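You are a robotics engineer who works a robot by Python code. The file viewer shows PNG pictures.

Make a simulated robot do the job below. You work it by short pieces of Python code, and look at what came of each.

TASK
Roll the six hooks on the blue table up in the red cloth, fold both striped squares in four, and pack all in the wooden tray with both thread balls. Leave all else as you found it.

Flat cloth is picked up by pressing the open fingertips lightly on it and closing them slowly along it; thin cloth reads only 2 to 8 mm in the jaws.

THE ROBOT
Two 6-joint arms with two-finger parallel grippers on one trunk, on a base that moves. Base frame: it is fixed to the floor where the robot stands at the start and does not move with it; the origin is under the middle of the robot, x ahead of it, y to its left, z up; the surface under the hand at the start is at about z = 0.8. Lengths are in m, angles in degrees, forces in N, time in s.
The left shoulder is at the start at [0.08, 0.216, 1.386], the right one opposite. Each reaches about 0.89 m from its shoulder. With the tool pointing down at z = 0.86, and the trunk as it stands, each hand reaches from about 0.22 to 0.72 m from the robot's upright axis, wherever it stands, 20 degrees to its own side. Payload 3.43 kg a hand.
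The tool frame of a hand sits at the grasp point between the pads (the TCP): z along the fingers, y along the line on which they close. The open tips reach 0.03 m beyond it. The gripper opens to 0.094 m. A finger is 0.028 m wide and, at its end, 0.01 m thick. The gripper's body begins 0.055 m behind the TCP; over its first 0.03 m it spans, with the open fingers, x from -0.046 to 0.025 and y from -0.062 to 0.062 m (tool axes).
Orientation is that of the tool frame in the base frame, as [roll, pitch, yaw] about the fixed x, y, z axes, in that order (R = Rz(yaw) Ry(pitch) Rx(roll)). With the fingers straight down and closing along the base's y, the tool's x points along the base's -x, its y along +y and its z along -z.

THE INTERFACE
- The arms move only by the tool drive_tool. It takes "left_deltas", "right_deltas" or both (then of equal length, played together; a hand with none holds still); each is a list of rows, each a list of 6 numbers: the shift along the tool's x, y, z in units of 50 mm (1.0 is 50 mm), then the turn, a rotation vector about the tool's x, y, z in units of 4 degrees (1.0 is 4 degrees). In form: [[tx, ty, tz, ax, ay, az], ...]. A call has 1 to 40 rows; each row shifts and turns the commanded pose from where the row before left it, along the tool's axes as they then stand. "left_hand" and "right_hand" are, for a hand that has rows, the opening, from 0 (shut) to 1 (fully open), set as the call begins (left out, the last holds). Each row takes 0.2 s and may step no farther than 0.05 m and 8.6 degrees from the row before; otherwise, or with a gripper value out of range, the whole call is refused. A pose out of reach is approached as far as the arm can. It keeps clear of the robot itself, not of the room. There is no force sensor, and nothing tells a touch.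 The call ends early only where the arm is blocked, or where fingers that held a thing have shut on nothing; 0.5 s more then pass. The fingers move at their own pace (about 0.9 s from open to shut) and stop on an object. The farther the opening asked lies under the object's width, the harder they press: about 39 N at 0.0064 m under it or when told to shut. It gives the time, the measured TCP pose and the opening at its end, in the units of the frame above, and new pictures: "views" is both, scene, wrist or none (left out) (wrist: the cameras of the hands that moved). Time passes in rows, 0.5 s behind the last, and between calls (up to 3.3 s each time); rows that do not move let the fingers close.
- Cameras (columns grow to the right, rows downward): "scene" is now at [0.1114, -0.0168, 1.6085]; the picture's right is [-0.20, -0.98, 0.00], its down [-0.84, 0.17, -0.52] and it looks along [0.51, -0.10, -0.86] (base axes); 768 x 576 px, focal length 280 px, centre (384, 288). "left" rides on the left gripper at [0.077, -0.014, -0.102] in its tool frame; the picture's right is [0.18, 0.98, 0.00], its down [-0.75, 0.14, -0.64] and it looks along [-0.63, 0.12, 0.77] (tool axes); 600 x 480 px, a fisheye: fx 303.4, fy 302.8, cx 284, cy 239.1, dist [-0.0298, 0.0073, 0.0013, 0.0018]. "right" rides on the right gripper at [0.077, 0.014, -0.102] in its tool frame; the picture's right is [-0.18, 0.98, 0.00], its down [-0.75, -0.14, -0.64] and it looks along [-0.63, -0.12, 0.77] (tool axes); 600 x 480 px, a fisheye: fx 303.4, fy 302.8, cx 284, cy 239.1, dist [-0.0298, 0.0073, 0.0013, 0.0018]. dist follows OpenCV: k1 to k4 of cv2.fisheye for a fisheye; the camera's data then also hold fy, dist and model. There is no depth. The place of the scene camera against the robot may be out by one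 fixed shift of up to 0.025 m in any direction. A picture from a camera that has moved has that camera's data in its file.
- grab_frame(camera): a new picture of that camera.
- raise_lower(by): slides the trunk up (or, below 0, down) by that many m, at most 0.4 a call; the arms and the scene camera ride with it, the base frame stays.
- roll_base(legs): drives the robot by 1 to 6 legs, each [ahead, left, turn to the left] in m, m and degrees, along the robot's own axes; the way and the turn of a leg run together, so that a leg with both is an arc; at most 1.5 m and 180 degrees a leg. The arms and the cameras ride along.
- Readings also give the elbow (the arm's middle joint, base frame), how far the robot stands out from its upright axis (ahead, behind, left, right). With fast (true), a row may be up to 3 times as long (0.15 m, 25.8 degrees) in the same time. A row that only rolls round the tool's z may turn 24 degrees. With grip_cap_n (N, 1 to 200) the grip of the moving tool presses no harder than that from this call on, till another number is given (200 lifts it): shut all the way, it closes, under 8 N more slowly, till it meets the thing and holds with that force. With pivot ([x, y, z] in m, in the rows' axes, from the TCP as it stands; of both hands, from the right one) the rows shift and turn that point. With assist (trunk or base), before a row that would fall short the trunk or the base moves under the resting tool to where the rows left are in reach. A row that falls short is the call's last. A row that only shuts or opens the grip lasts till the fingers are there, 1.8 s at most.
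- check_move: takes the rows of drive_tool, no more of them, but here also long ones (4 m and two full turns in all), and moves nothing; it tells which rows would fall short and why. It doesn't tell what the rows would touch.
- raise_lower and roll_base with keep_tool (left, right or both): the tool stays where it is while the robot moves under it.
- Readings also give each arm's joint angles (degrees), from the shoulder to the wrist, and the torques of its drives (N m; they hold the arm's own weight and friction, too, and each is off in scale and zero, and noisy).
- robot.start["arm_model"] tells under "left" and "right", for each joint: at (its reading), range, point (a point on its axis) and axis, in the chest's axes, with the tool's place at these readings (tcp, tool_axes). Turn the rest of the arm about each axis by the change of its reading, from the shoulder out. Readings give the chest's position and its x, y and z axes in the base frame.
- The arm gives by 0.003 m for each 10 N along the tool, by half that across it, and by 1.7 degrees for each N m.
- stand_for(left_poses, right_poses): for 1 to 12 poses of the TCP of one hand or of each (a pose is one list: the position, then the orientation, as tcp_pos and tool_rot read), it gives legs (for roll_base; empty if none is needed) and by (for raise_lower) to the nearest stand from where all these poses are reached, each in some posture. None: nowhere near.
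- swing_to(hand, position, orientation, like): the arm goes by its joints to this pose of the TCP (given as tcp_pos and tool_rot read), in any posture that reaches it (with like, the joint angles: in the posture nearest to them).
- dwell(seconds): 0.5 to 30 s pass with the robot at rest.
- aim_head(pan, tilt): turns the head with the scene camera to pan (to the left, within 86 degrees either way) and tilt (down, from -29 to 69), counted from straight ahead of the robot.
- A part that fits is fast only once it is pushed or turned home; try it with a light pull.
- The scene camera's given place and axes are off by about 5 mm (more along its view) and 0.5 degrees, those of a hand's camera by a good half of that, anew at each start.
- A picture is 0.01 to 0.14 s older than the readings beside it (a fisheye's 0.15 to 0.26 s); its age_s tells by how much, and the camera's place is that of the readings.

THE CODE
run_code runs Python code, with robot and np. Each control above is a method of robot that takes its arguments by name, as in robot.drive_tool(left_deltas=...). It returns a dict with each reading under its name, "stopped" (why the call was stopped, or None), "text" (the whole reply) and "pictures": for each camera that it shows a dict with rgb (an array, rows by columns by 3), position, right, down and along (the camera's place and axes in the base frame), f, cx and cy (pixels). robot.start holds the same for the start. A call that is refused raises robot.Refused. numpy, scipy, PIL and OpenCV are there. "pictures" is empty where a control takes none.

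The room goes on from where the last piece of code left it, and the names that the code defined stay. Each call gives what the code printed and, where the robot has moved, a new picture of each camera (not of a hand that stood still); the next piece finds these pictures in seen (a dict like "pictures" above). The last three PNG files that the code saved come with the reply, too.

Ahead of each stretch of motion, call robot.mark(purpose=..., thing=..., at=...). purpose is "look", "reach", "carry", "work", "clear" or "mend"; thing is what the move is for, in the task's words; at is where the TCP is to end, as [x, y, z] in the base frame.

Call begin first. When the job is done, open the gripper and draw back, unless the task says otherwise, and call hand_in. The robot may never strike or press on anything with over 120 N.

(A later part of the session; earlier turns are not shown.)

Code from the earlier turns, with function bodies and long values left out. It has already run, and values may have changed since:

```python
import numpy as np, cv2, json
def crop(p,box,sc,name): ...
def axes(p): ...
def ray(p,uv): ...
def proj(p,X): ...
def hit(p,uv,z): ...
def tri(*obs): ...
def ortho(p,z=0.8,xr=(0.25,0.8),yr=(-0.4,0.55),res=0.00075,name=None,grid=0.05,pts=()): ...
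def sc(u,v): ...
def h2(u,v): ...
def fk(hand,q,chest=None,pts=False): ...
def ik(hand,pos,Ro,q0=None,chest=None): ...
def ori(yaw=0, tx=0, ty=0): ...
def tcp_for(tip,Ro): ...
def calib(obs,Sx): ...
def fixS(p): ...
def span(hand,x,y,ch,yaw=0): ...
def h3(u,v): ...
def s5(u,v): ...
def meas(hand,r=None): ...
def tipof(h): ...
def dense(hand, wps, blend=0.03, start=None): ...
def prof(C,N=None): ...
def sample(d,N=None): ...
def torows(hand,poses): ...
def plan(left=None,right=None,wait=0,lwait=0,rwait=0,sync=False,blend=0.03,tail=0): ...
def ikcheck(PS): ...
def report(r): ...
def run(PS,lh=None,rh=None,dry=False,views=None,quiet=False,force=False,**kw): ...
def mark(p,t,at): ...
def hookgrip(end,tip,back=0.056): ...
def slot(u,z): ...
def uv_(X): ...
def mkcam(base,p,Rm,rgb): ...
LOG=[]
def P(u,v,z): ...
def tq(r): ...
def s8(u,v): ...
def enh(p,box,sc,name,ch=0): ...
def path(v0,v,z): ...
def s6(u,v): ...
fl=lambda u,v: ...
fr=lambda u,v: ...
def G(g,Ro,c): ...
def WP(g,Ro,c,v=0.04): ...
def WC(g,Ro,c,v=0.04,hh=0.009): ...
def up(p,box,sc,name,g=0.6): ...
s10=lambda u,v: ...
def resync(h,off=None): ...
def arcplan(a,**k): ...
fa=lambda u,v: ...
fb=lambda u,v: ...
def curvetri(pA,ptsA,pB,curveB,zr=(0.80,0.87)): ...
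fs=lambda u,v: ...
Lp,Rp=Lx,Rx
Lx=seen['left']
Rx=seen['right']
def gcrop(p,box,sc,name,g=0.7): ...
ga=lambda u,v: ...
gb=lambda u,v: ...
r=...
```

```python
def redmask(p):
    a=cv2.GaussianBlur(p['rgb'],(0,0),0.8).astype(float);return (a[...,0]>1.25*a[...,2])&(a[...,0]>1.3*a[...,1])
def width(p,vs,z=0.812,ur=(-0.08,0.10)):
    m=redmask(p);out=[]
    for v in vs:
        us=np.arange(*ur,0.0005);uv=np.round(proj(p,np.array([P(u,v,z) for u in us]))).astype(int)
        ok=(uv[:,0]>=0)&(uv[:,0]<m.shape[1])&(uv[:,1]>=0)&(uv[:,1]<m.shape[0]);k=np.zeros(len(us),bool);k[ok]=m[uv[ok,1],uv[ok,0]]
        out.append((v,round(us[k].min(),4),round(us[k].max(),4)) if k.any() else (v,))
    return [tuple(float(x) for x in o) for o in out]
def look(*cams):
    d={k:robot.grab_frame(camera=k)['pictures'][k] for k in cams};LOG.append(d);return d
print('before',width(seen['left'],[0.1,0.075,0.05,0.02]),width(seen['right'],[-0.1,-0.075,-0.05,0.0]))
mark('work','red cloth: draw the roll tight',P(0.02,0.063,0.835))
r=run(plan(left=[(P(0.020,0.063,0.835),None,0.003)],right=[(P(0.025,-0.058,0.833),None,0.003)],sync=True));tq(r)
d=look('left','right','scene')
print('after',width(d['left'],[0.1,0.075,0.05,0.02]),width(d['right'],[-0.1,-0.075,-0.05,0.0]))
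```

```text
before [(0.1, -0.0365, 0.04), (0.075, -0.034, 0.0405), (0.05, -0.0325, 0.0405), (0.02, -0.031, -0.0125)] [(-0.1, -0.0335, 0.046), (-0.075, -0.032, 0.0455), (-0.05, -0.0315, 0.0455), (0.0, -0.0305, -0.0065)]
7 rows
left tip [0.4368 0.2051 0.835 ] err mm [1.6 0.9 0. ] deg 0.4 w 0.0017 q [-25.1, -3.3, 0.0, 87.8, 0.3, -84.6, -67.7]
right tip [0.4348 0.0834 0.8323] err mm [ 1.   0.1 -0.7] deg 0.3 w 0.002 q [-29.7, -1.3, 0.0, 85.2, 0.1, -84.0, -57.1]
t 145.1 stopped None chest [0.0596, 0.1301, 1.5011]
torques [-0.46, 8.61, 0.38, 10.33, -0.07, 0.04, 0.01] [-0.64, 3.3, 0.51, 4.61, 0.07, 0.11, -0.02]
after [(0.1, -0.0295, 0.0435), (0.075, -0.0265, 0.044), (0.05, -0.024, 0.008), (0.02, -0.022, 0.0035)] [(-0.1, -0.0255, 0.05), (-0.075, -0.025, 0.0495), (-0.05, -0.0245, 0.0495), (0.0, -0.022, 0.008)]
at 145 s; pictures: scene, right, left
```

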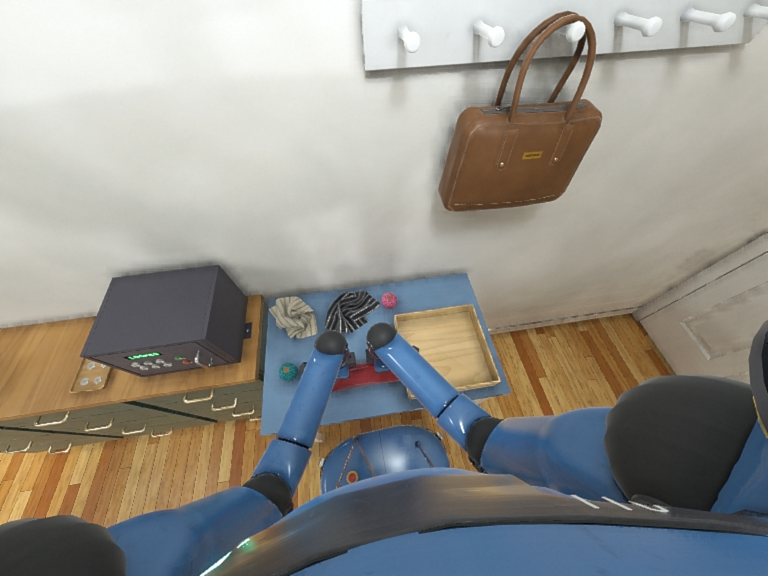

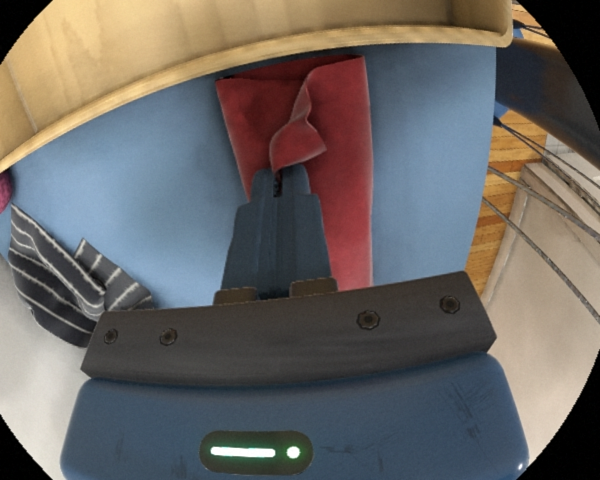

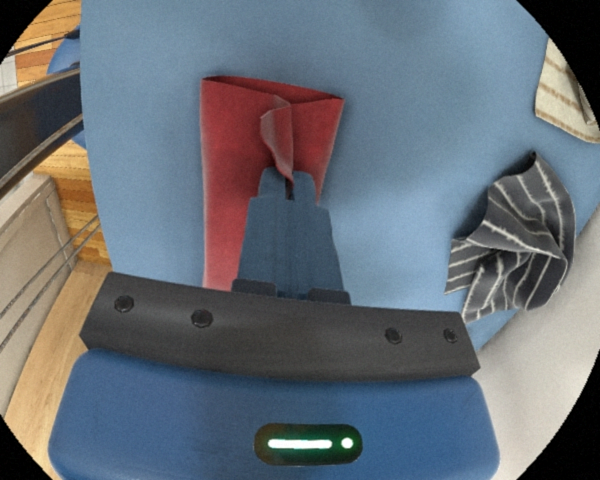

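```python
mark('work','red cloth: draw the roll tight',P(0.045,0.063,0.835))
r=run(plan(left=[(P(0.044,0.063,0.835),None,0.004)],right=[(P(0.049,-0.058,0.833),None,0.004)],sync=True));tq(r)
d=look('left','right','scene')
print('after',width(d['left'],[0.1,0.075,0.05,0.02]),width(d['right'],[-0.1,-0.075,-0.05,0.0]))
gcrop(d['left'],(160,50,370,300),4,'a.png');gcrop(d['right'],(190,35,400,295),4,'b.png')
```

```text
8 rows
left tip [0.4607 0.2037 0.8351] err mm [1.5 0.8 0.1] deg 0.4 w 0.0017 q [-23.6, 0.4, 0.0, 83.9, 0.3, -84.3, -69.2]
right tip [0.4582 0.0819 0.8321] err mm [ 0.4 -0.1 -0.9] deg 0.3 w 0.002 q [-27.7, 2.0, 0.0, 81.5, 0.1, -83.6, -59.2]
t 147.2 stopped None chest [0.0595, 0.1302, 1.5011]
torques [-0.68, 11.21, 0.38, 10.07, -0.08, 0.08, 0.05] [-1.27, 4.62, 0.42, 4.71, -0.03, 0.1, -0.07]
after [(0.1, -0.0155, 0.051), (0.075, -0.013, 0.05), (0.05, -0.0135, 0.051), (0.02, -0.013, 0.028)] [(-0.1, -0.0145, 0.0565), (-0.075, -0.014, 0.0565), (-0.05, -0.0135, 0.036), (0.0, -0.0135, 0.031)]
at 147 s; pictures: scene, right, left, a.png, b.png
```

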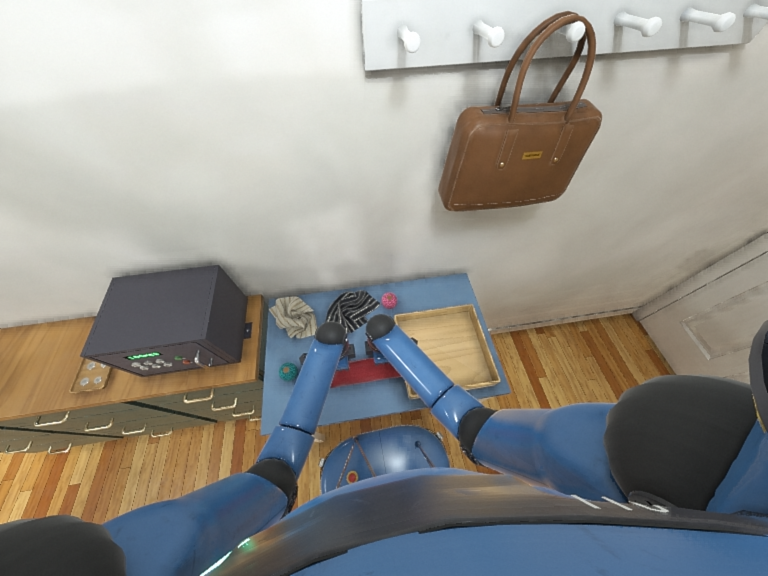

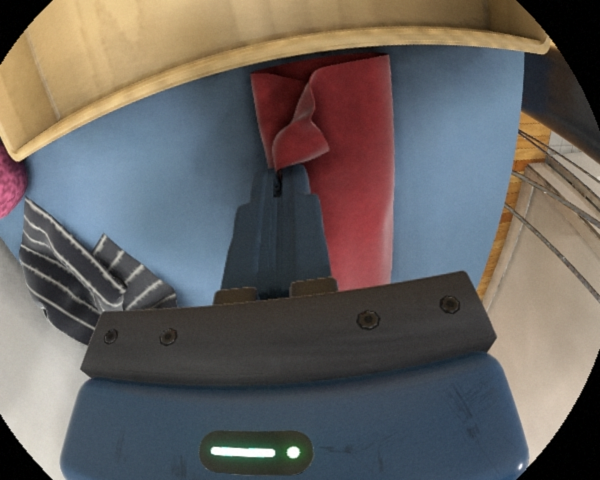

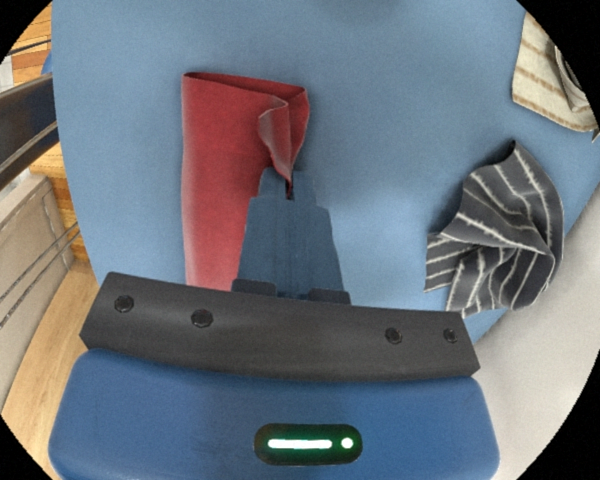

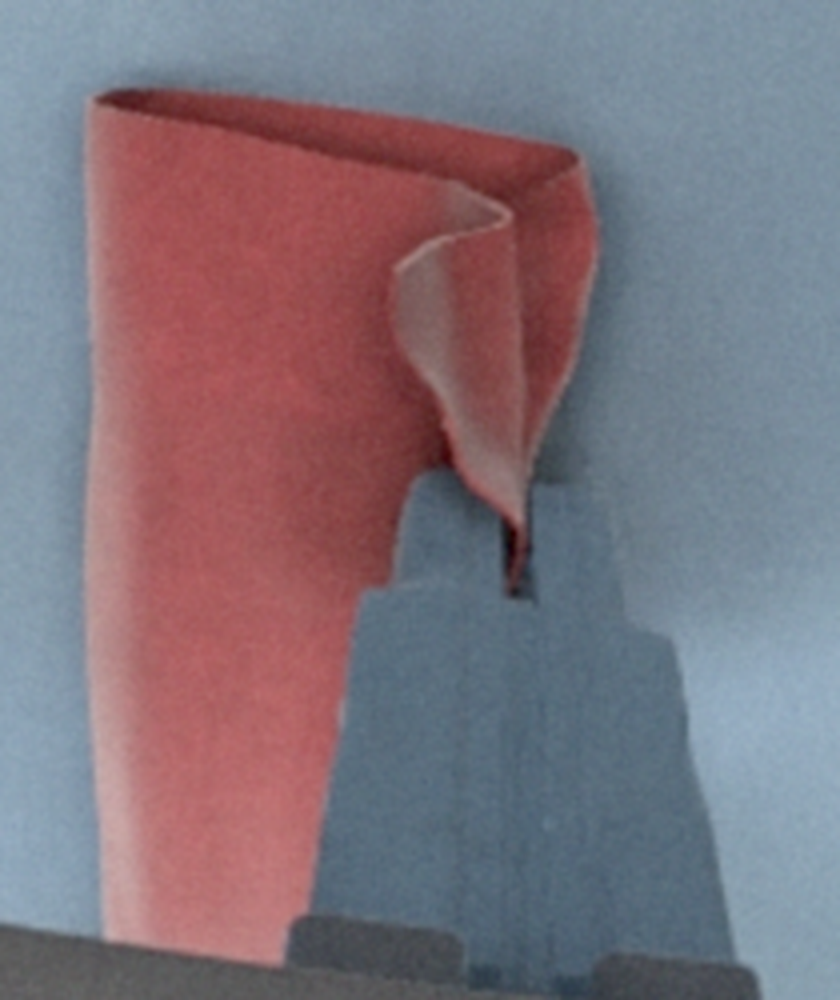

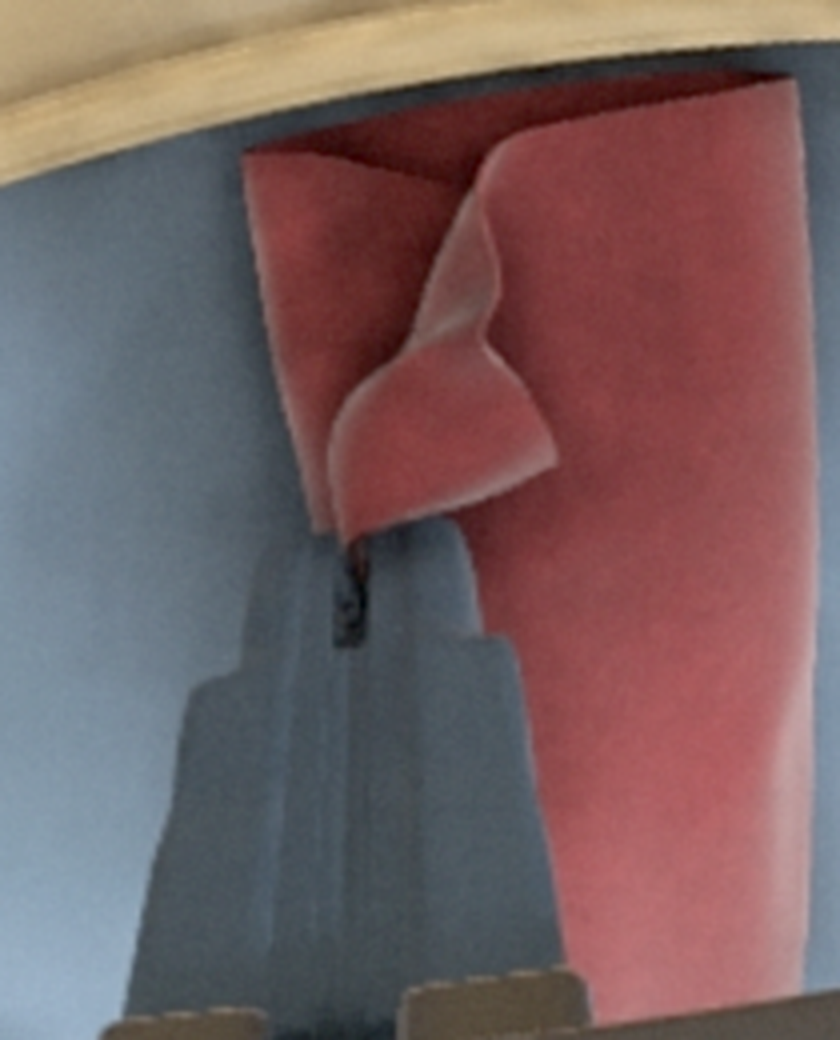

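```python
mark('work','red cloth: draw the roll tight',P(0.07,0.063,0.835))
r=run(plan(left=[(P(0.069,0.063,0.834),None,0.004)],right=[(P(0.074,-0.058,0.833),None,0.004)],sync=True));tq(r)
d=look('left','right','scene')
print('after',width(d['left'],[0.1,0.075,0.05,0.02]),width(d['right'],[-0.1,-0.075,-0.05,0.0]))
gcrop(d['left'],(130,45,340,295),4,'a.png');gcrop(d['right'],(220,35,430,295),4,'b.png')
```

```text
8 rows
left tip [0.4856 0.2018 0.8343] err mm [1.5 0.2 0.3] deg 0.4 w 0.0017 q [-22.4, 4.3, 0.0, 79.2, 0.3, -83.5, -70.5]
right tip [0.4839 0.0804 0.8317] err mm [ 1.2 -0.3 -1.3] deg 0.2 w 0.002 q [-25.7, 5.6, 0.0, 77.0, 0.1, -82.8, -61.2]
t 149.1 stopped None chest [0.0597, 0.1301, 1.5011]
torques [-0.03, 12.41, 0.35, 10.31, -0.07, 0.03, 0.03] [-0.71, 5.58, 1.0, 4.04, 0.01, 0.06, -0.17]
after [(0.1, -0.0035, 0.068), (0.075, -0.0035, 0.072), (0.05, -0.0035, 0.0575), (0.02, -0.0025, 0.0525)] [(-0.1, -0.002, 0.0665), (-0.075, -0.002, 0.078), (-0.05, -0.003, 0.0615), (0.0, -0.004, 0.0565)]
at 149 s; pictures: scene, right, left, a.png, b.png
```

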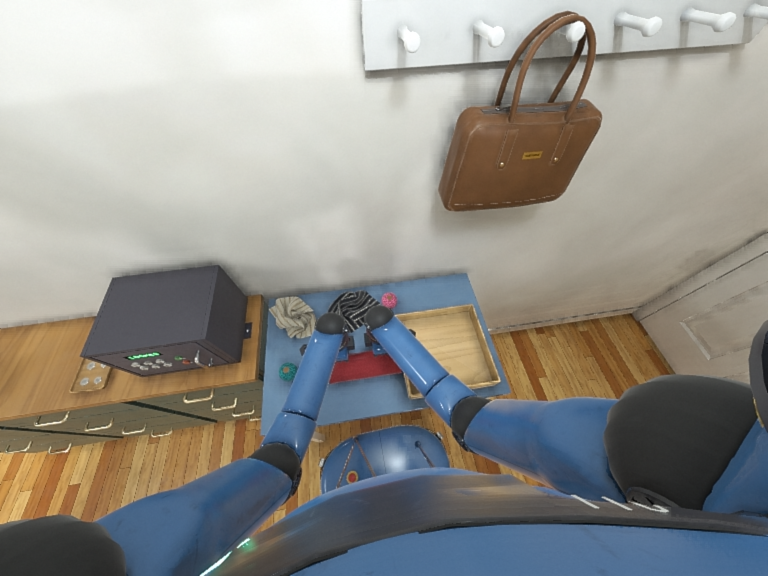

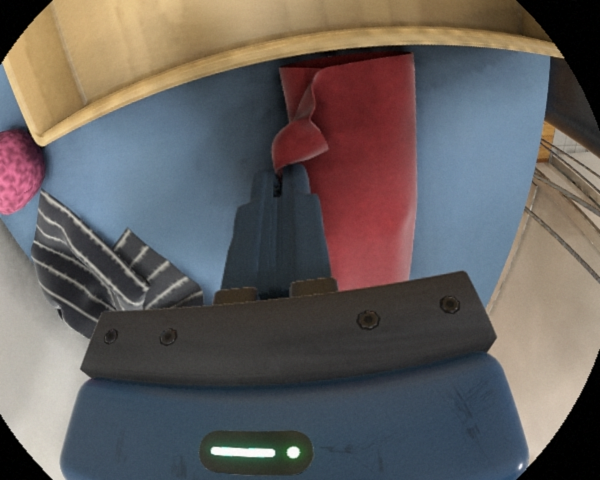

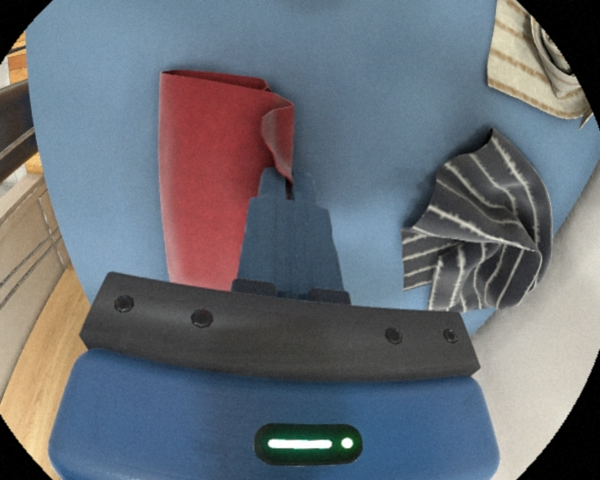

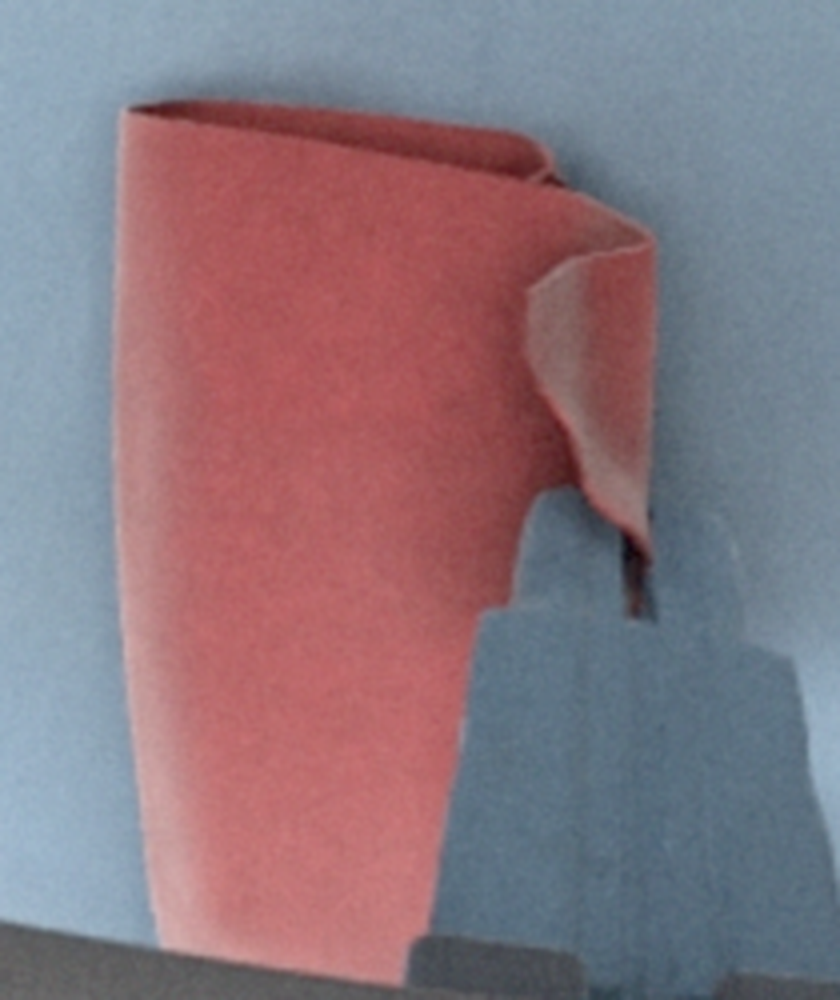

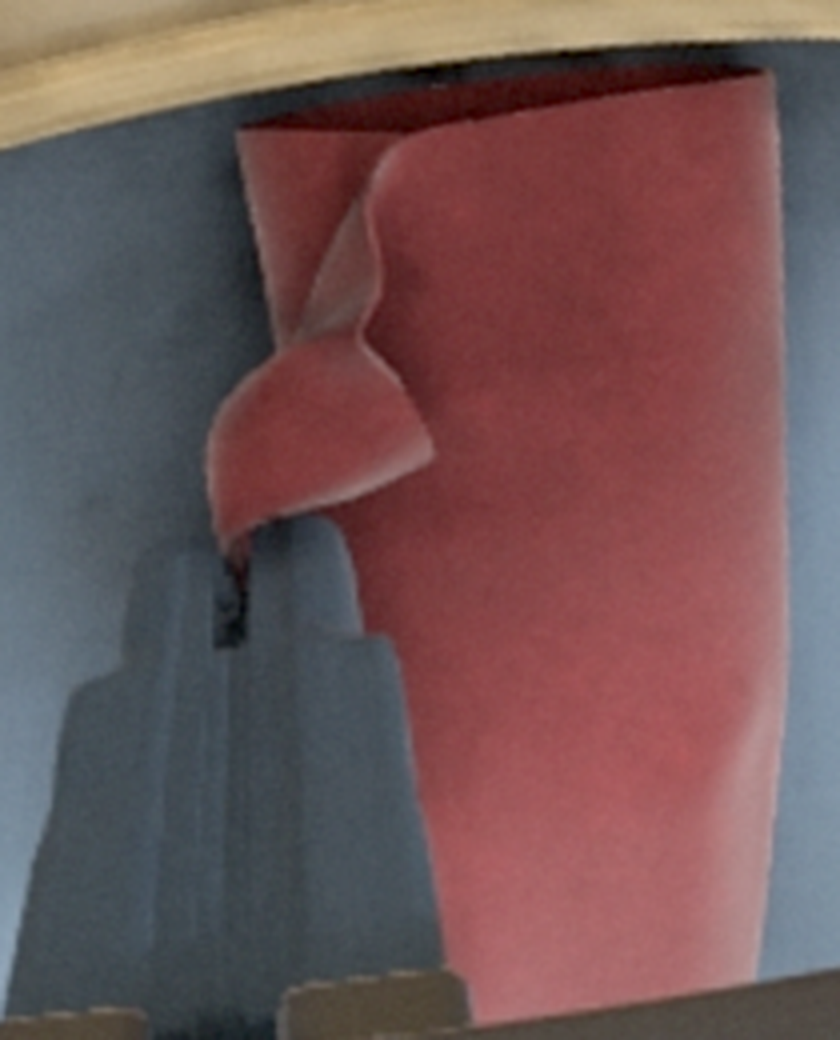

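```python
mark('work','red cloth: lay the free end down',P(0.07,0.063,0.815))
run(plan(left=[(P(0.070,0.063,0.826),None,0.004),(P(0.068,0.063,0.818),None,0.004)],right=[(P(0.075,-0.058,0.826),None,0.004),(P(0.073,-0.058,0.818),None,0.004)],sync=True,blend=0.003),quiet=True)
r=run(plan(left=[(P(0.072,0.063,0.812),None,0.003),(P(0.080,0.063,0.805),None,0.005),(P(0.098,0.063,0.8035),None,0.007)],right=[(P(0.077,-0.058,0.813),None,0.003),(P(0.085,-0.058,0.806),None,0.005),(P(0.103,-0.058,0.8048),None,0.007)],sync=True,wait=2,blend=0.003),lh=0.012,rh=0.012)
d=look('left','right','scene')
gcrop(d['left'],(90,40,330,295),4,'a.png');gcrop(d['right'],(240,35,480,295),4,'b.png');crop(d['scene'],(315,330,415,400),11,'c.png')
```

```text
11 rows
left tip [0.5145 0.2006 0.8036] err mm [1.3 0.6 0.1] deg 0.4 w 0.012 q [-20.9, 10.5, 0.0, 65.5, 0.4, -75.9, -71.9]
right tip [0.5128 0.0795 0.8038] err mm [ 1.1  0.4 -1. ] deg 0.3 w 0.012 q [-23.8, 11.8, 0.0, 63.7, 0.1, -75.7, -63.0]
t 154.2 stopped None chest [0.0596, 0.13, 1.5011]
at 154 s; pictures: scene, right, left, a.png, b.png, c.png
```

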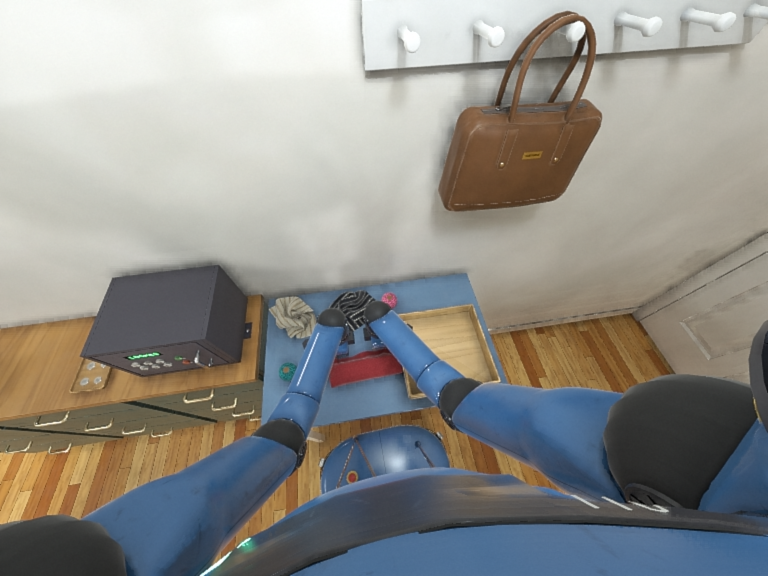

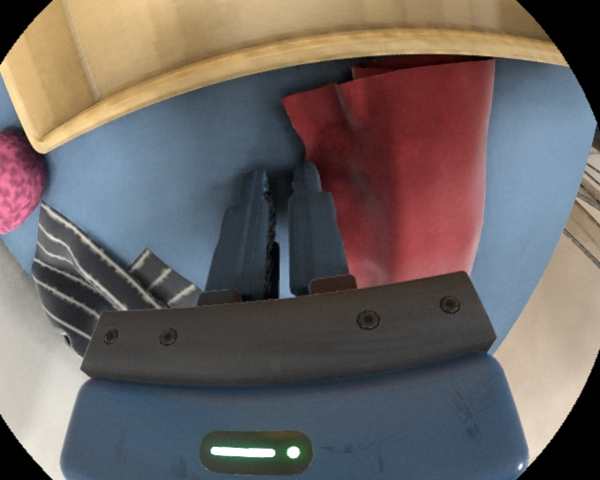

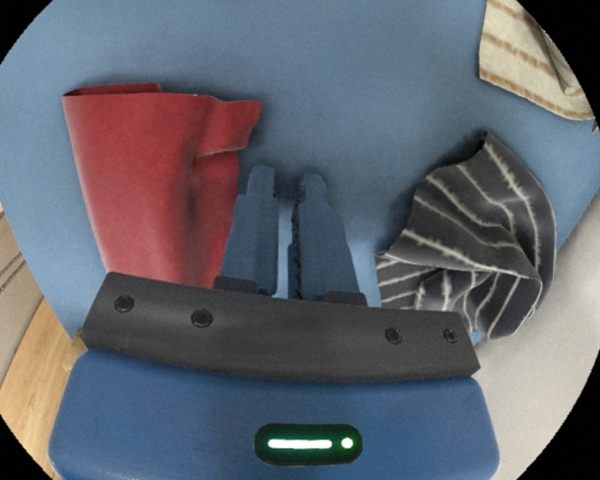

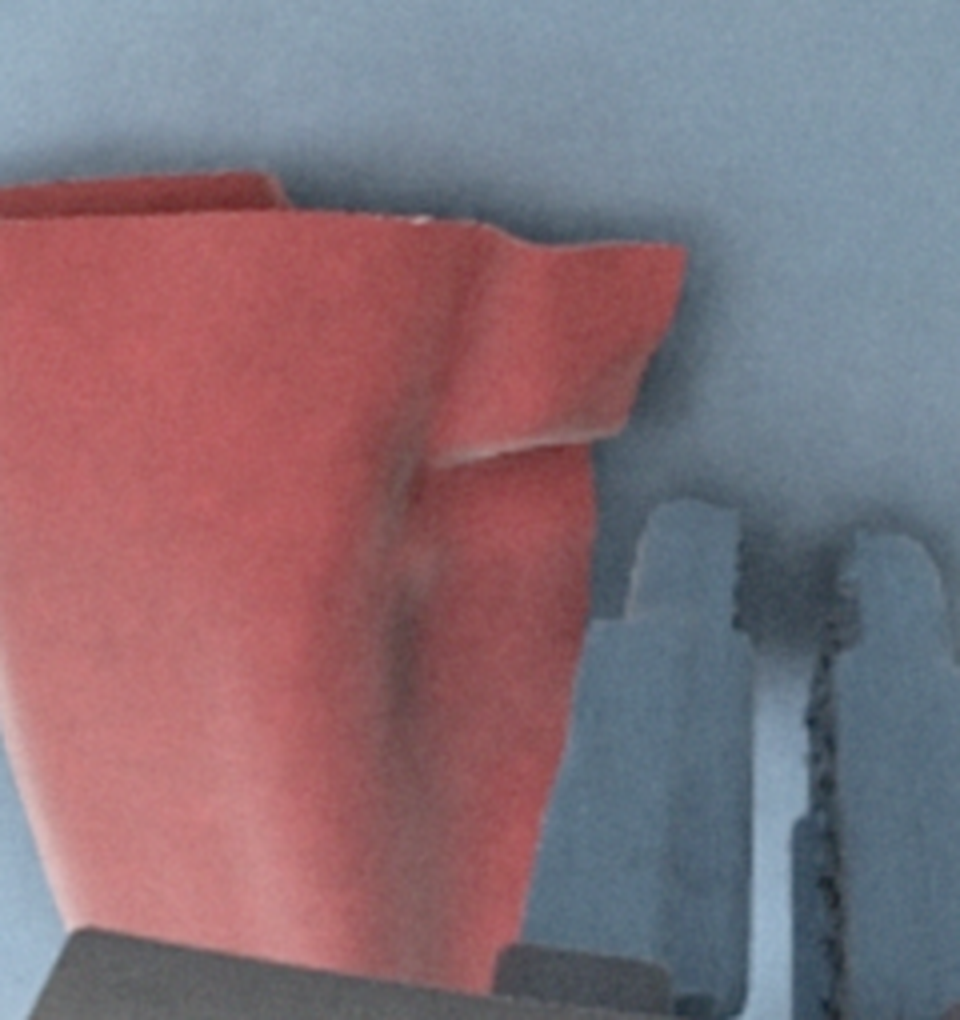

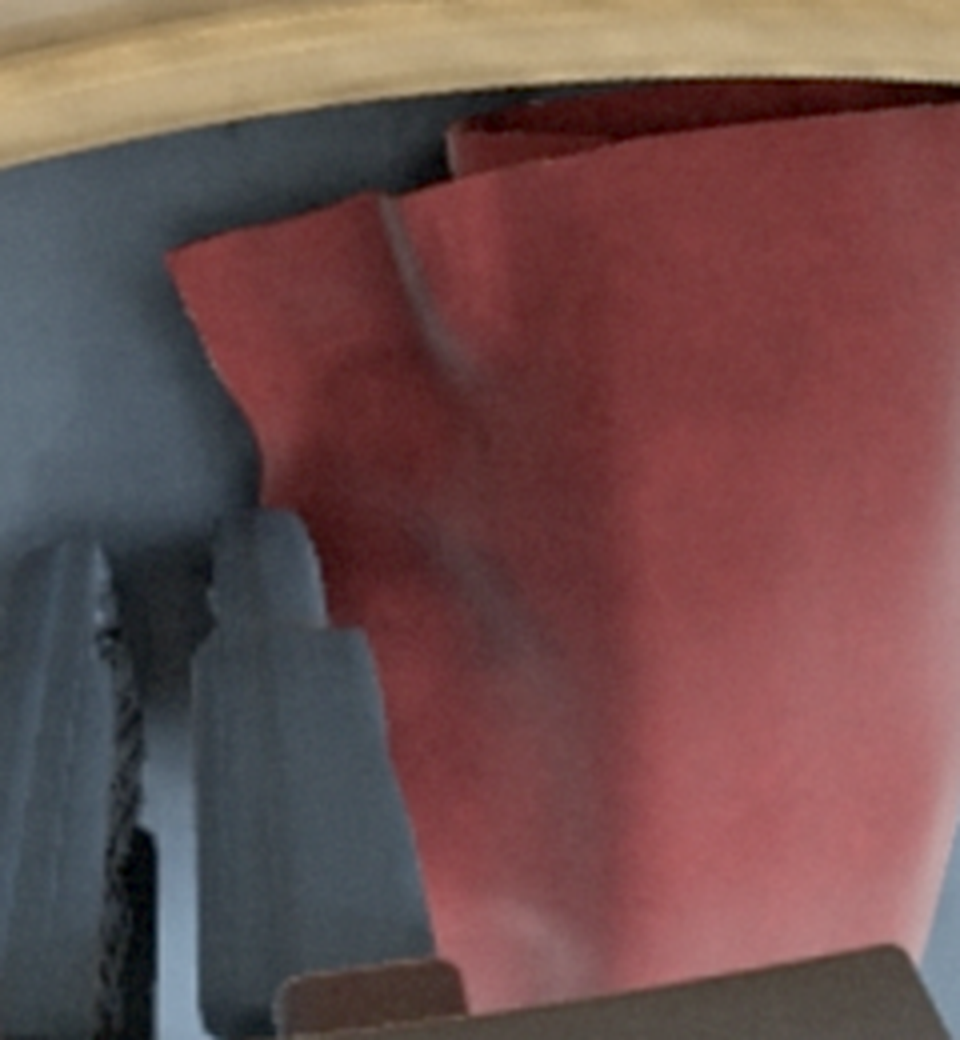

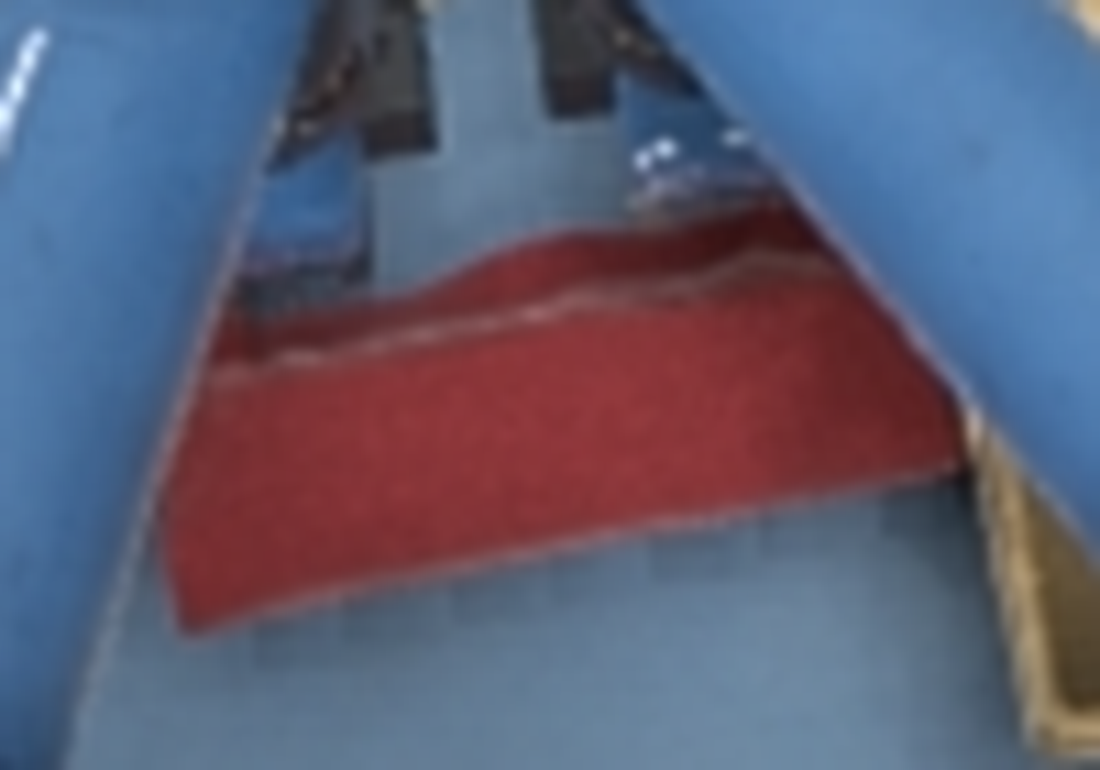

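```python
mark('reach','red cloth roll',P(0.026,0.028,0.85))
r=run(plan(left=[(P(0.098,0.063,0.85),None,0.02),(P(0.06,0.045,0.868),None,0.025),(P(0.027,0.028,0.852),None,0.02)],lwait=1,
           right=[(P(0.103,-0.058,0.87),None,0.025),([0.60,0.0,0.91],ori(60))]),lh=0.012,rh=0.03,quiet=True)
r=run(plan(left=[(P(0.027,0.028,0.845),None,0.003)]),lh=0.072)
d=look('left','right','scene')
print(width(d['left'],[0.1,0.08,0.06,0.04,0.02,0.0]))
gcrop(d['left'],(190,60,420,310),4,'a.png');gcrop(d['right'],(0,0,600,330),2.3,'b.png');crop(d['scene'],(260,280,420,400),8,'c.png')
```

```text
4 rows
left tip [0.4423 0.1697 0.8457] err mm [1.9 0.9 0.7] deg 0.4 w 0.072 q [-29.9, -0.3, 0.0, 86.5, 0.3, -86.1, -62.8]
right tip [ 0.6009 -0.0001  0.9082] err mm [ 0.9 -0.1 -1.8] deg 0.1 w 0.03 q [-10.5, 18.6, 0.0, 73.4, 0.1, -91.9, -49.6]
t 157.2 stopped None chest [0.0596, 0.13, 1.5011]
[(0.1, -0.014, 0.08), (0.08, -0.011, 0.0715), (0.06, -0.009, 0.072), (0.04, -0.0085, 0.073), (0.02, -0.007, 0.079), (0.0, -0.006, 0.0795)]
at 157 s; pictures: scene, right, left, a.png, b.png, c.png
```

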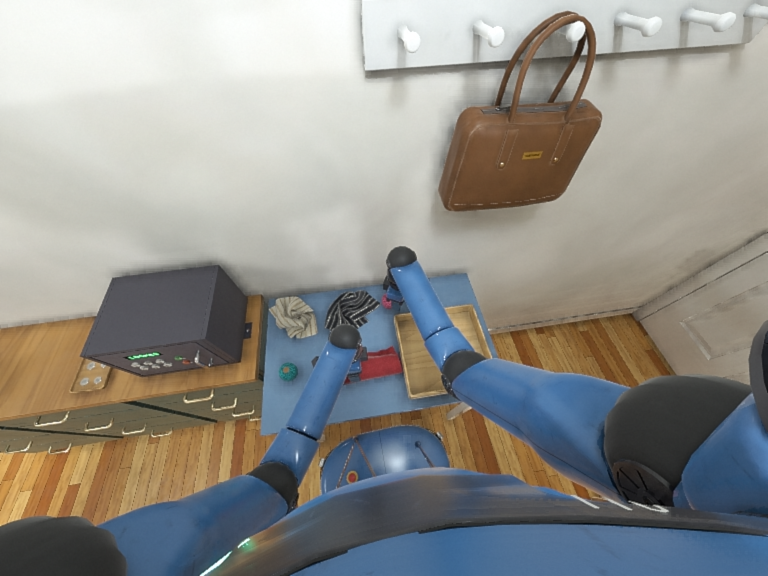

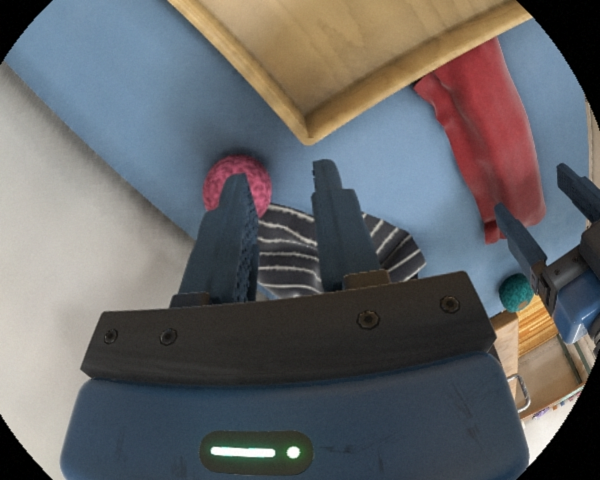

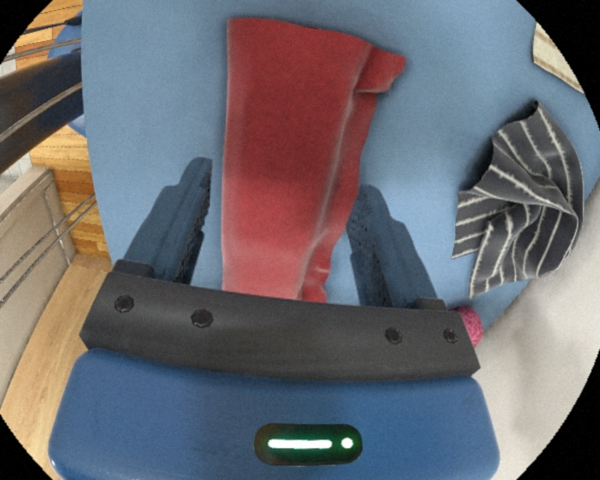

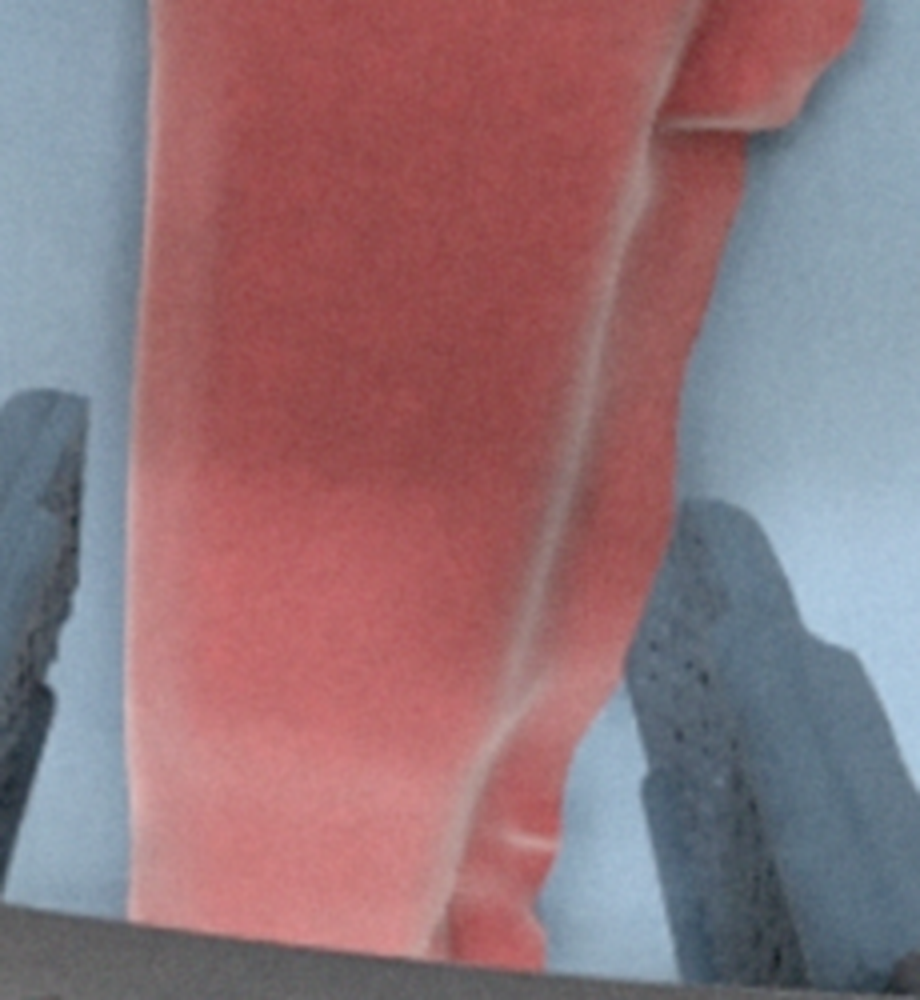

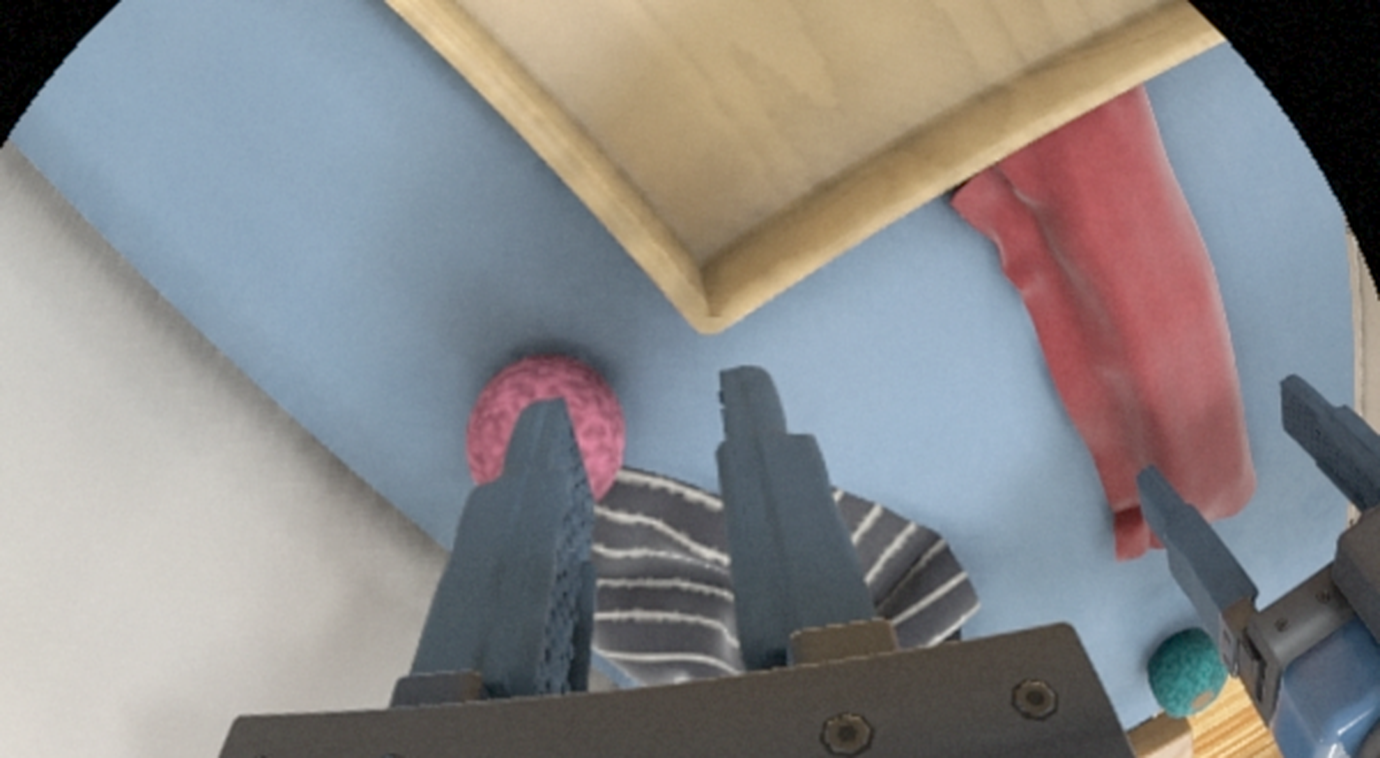

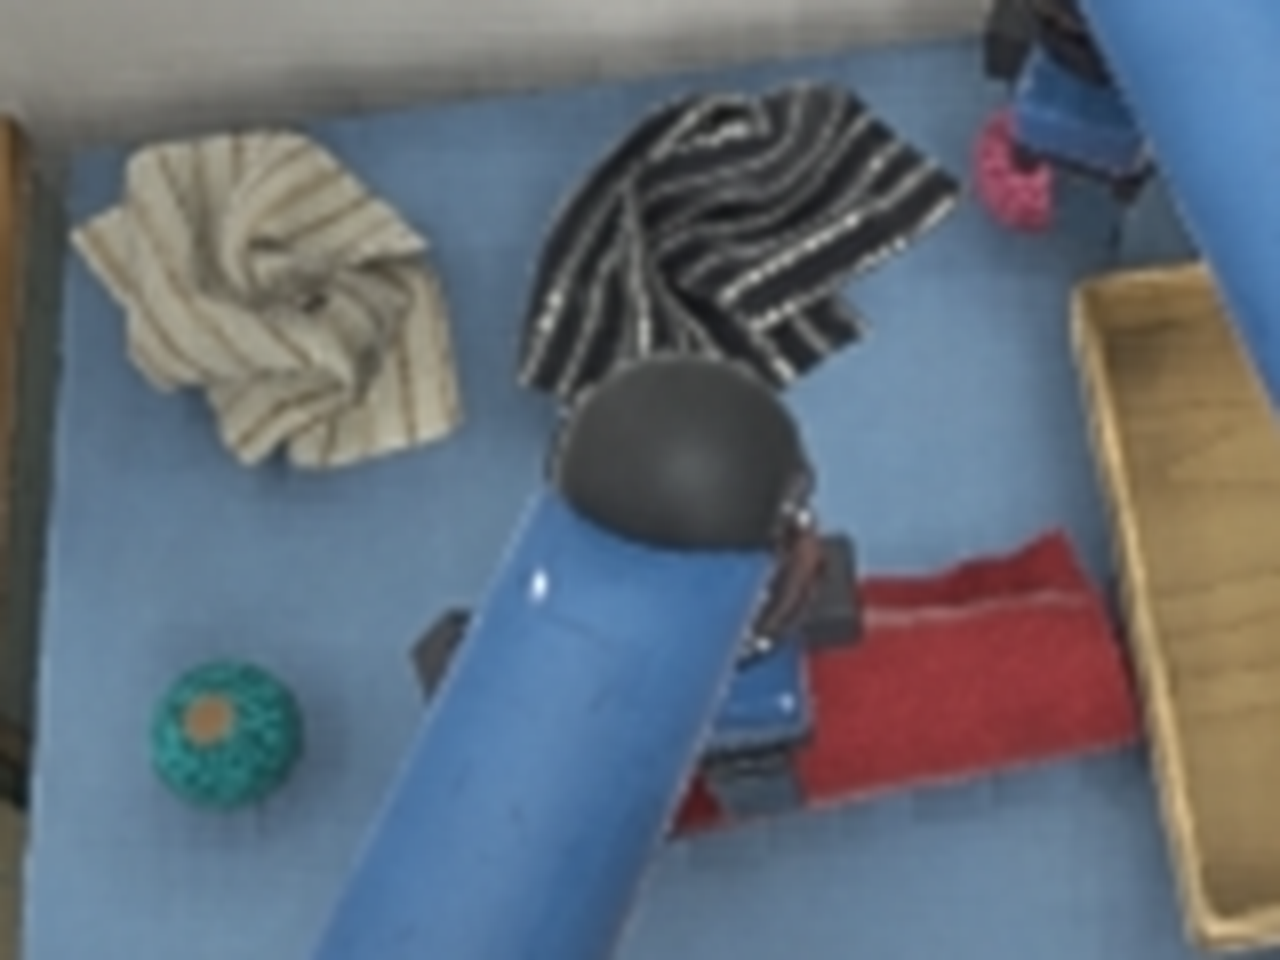

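```python
mark('work','red cloth roll: grip it to tuck the free end under',P(0.023,0.028,0.805))
run(plan(left=[(P(0.022,0.028,0.836),None,0.01),(P(0.022,0.028,0.8042),None,0.01)]),quiet=True)
r=run(plan(left=[(P(0.020,0.028,0.8042),None,0.001)],tail=6),lh=0,grip_cap_n=6);tq(r)
d=look('left','right')
gcrop(d['left'],(150,30,450,310),3.5,'a.png');gcrop(d['right'],(390,20,600,280),4,'b.png')
```

```text
10 rows
left tip [0.4352 0.1697 0.8052] err mm [1.9 0.4 1. ] deg 0.5 w 0.0473 q [-30.5, 0.6, 0.0, 78.1, 0.4, -78.7, -62.3]
right tip [ 0.6009 -0.0001  0.9083] err mm [ 0.9 -0.1 -1.7] deg 0.1 w 0.03 q [-10.5, 18.6, 0.0, 73.4, 0.1, -91.9, -49.6]
t 162.9 stopped None chest [0.0595, 0.13, 1.5011]
torques [-0.18, 9.63, 0.37, 9.26, 0.01, -0.08, 0.01] [-1.16, 9.33, 1.08, 4.56, 0.06, 0.05, 0.06]
at 163 s; pictures: scene, left, a.png, b.png
```

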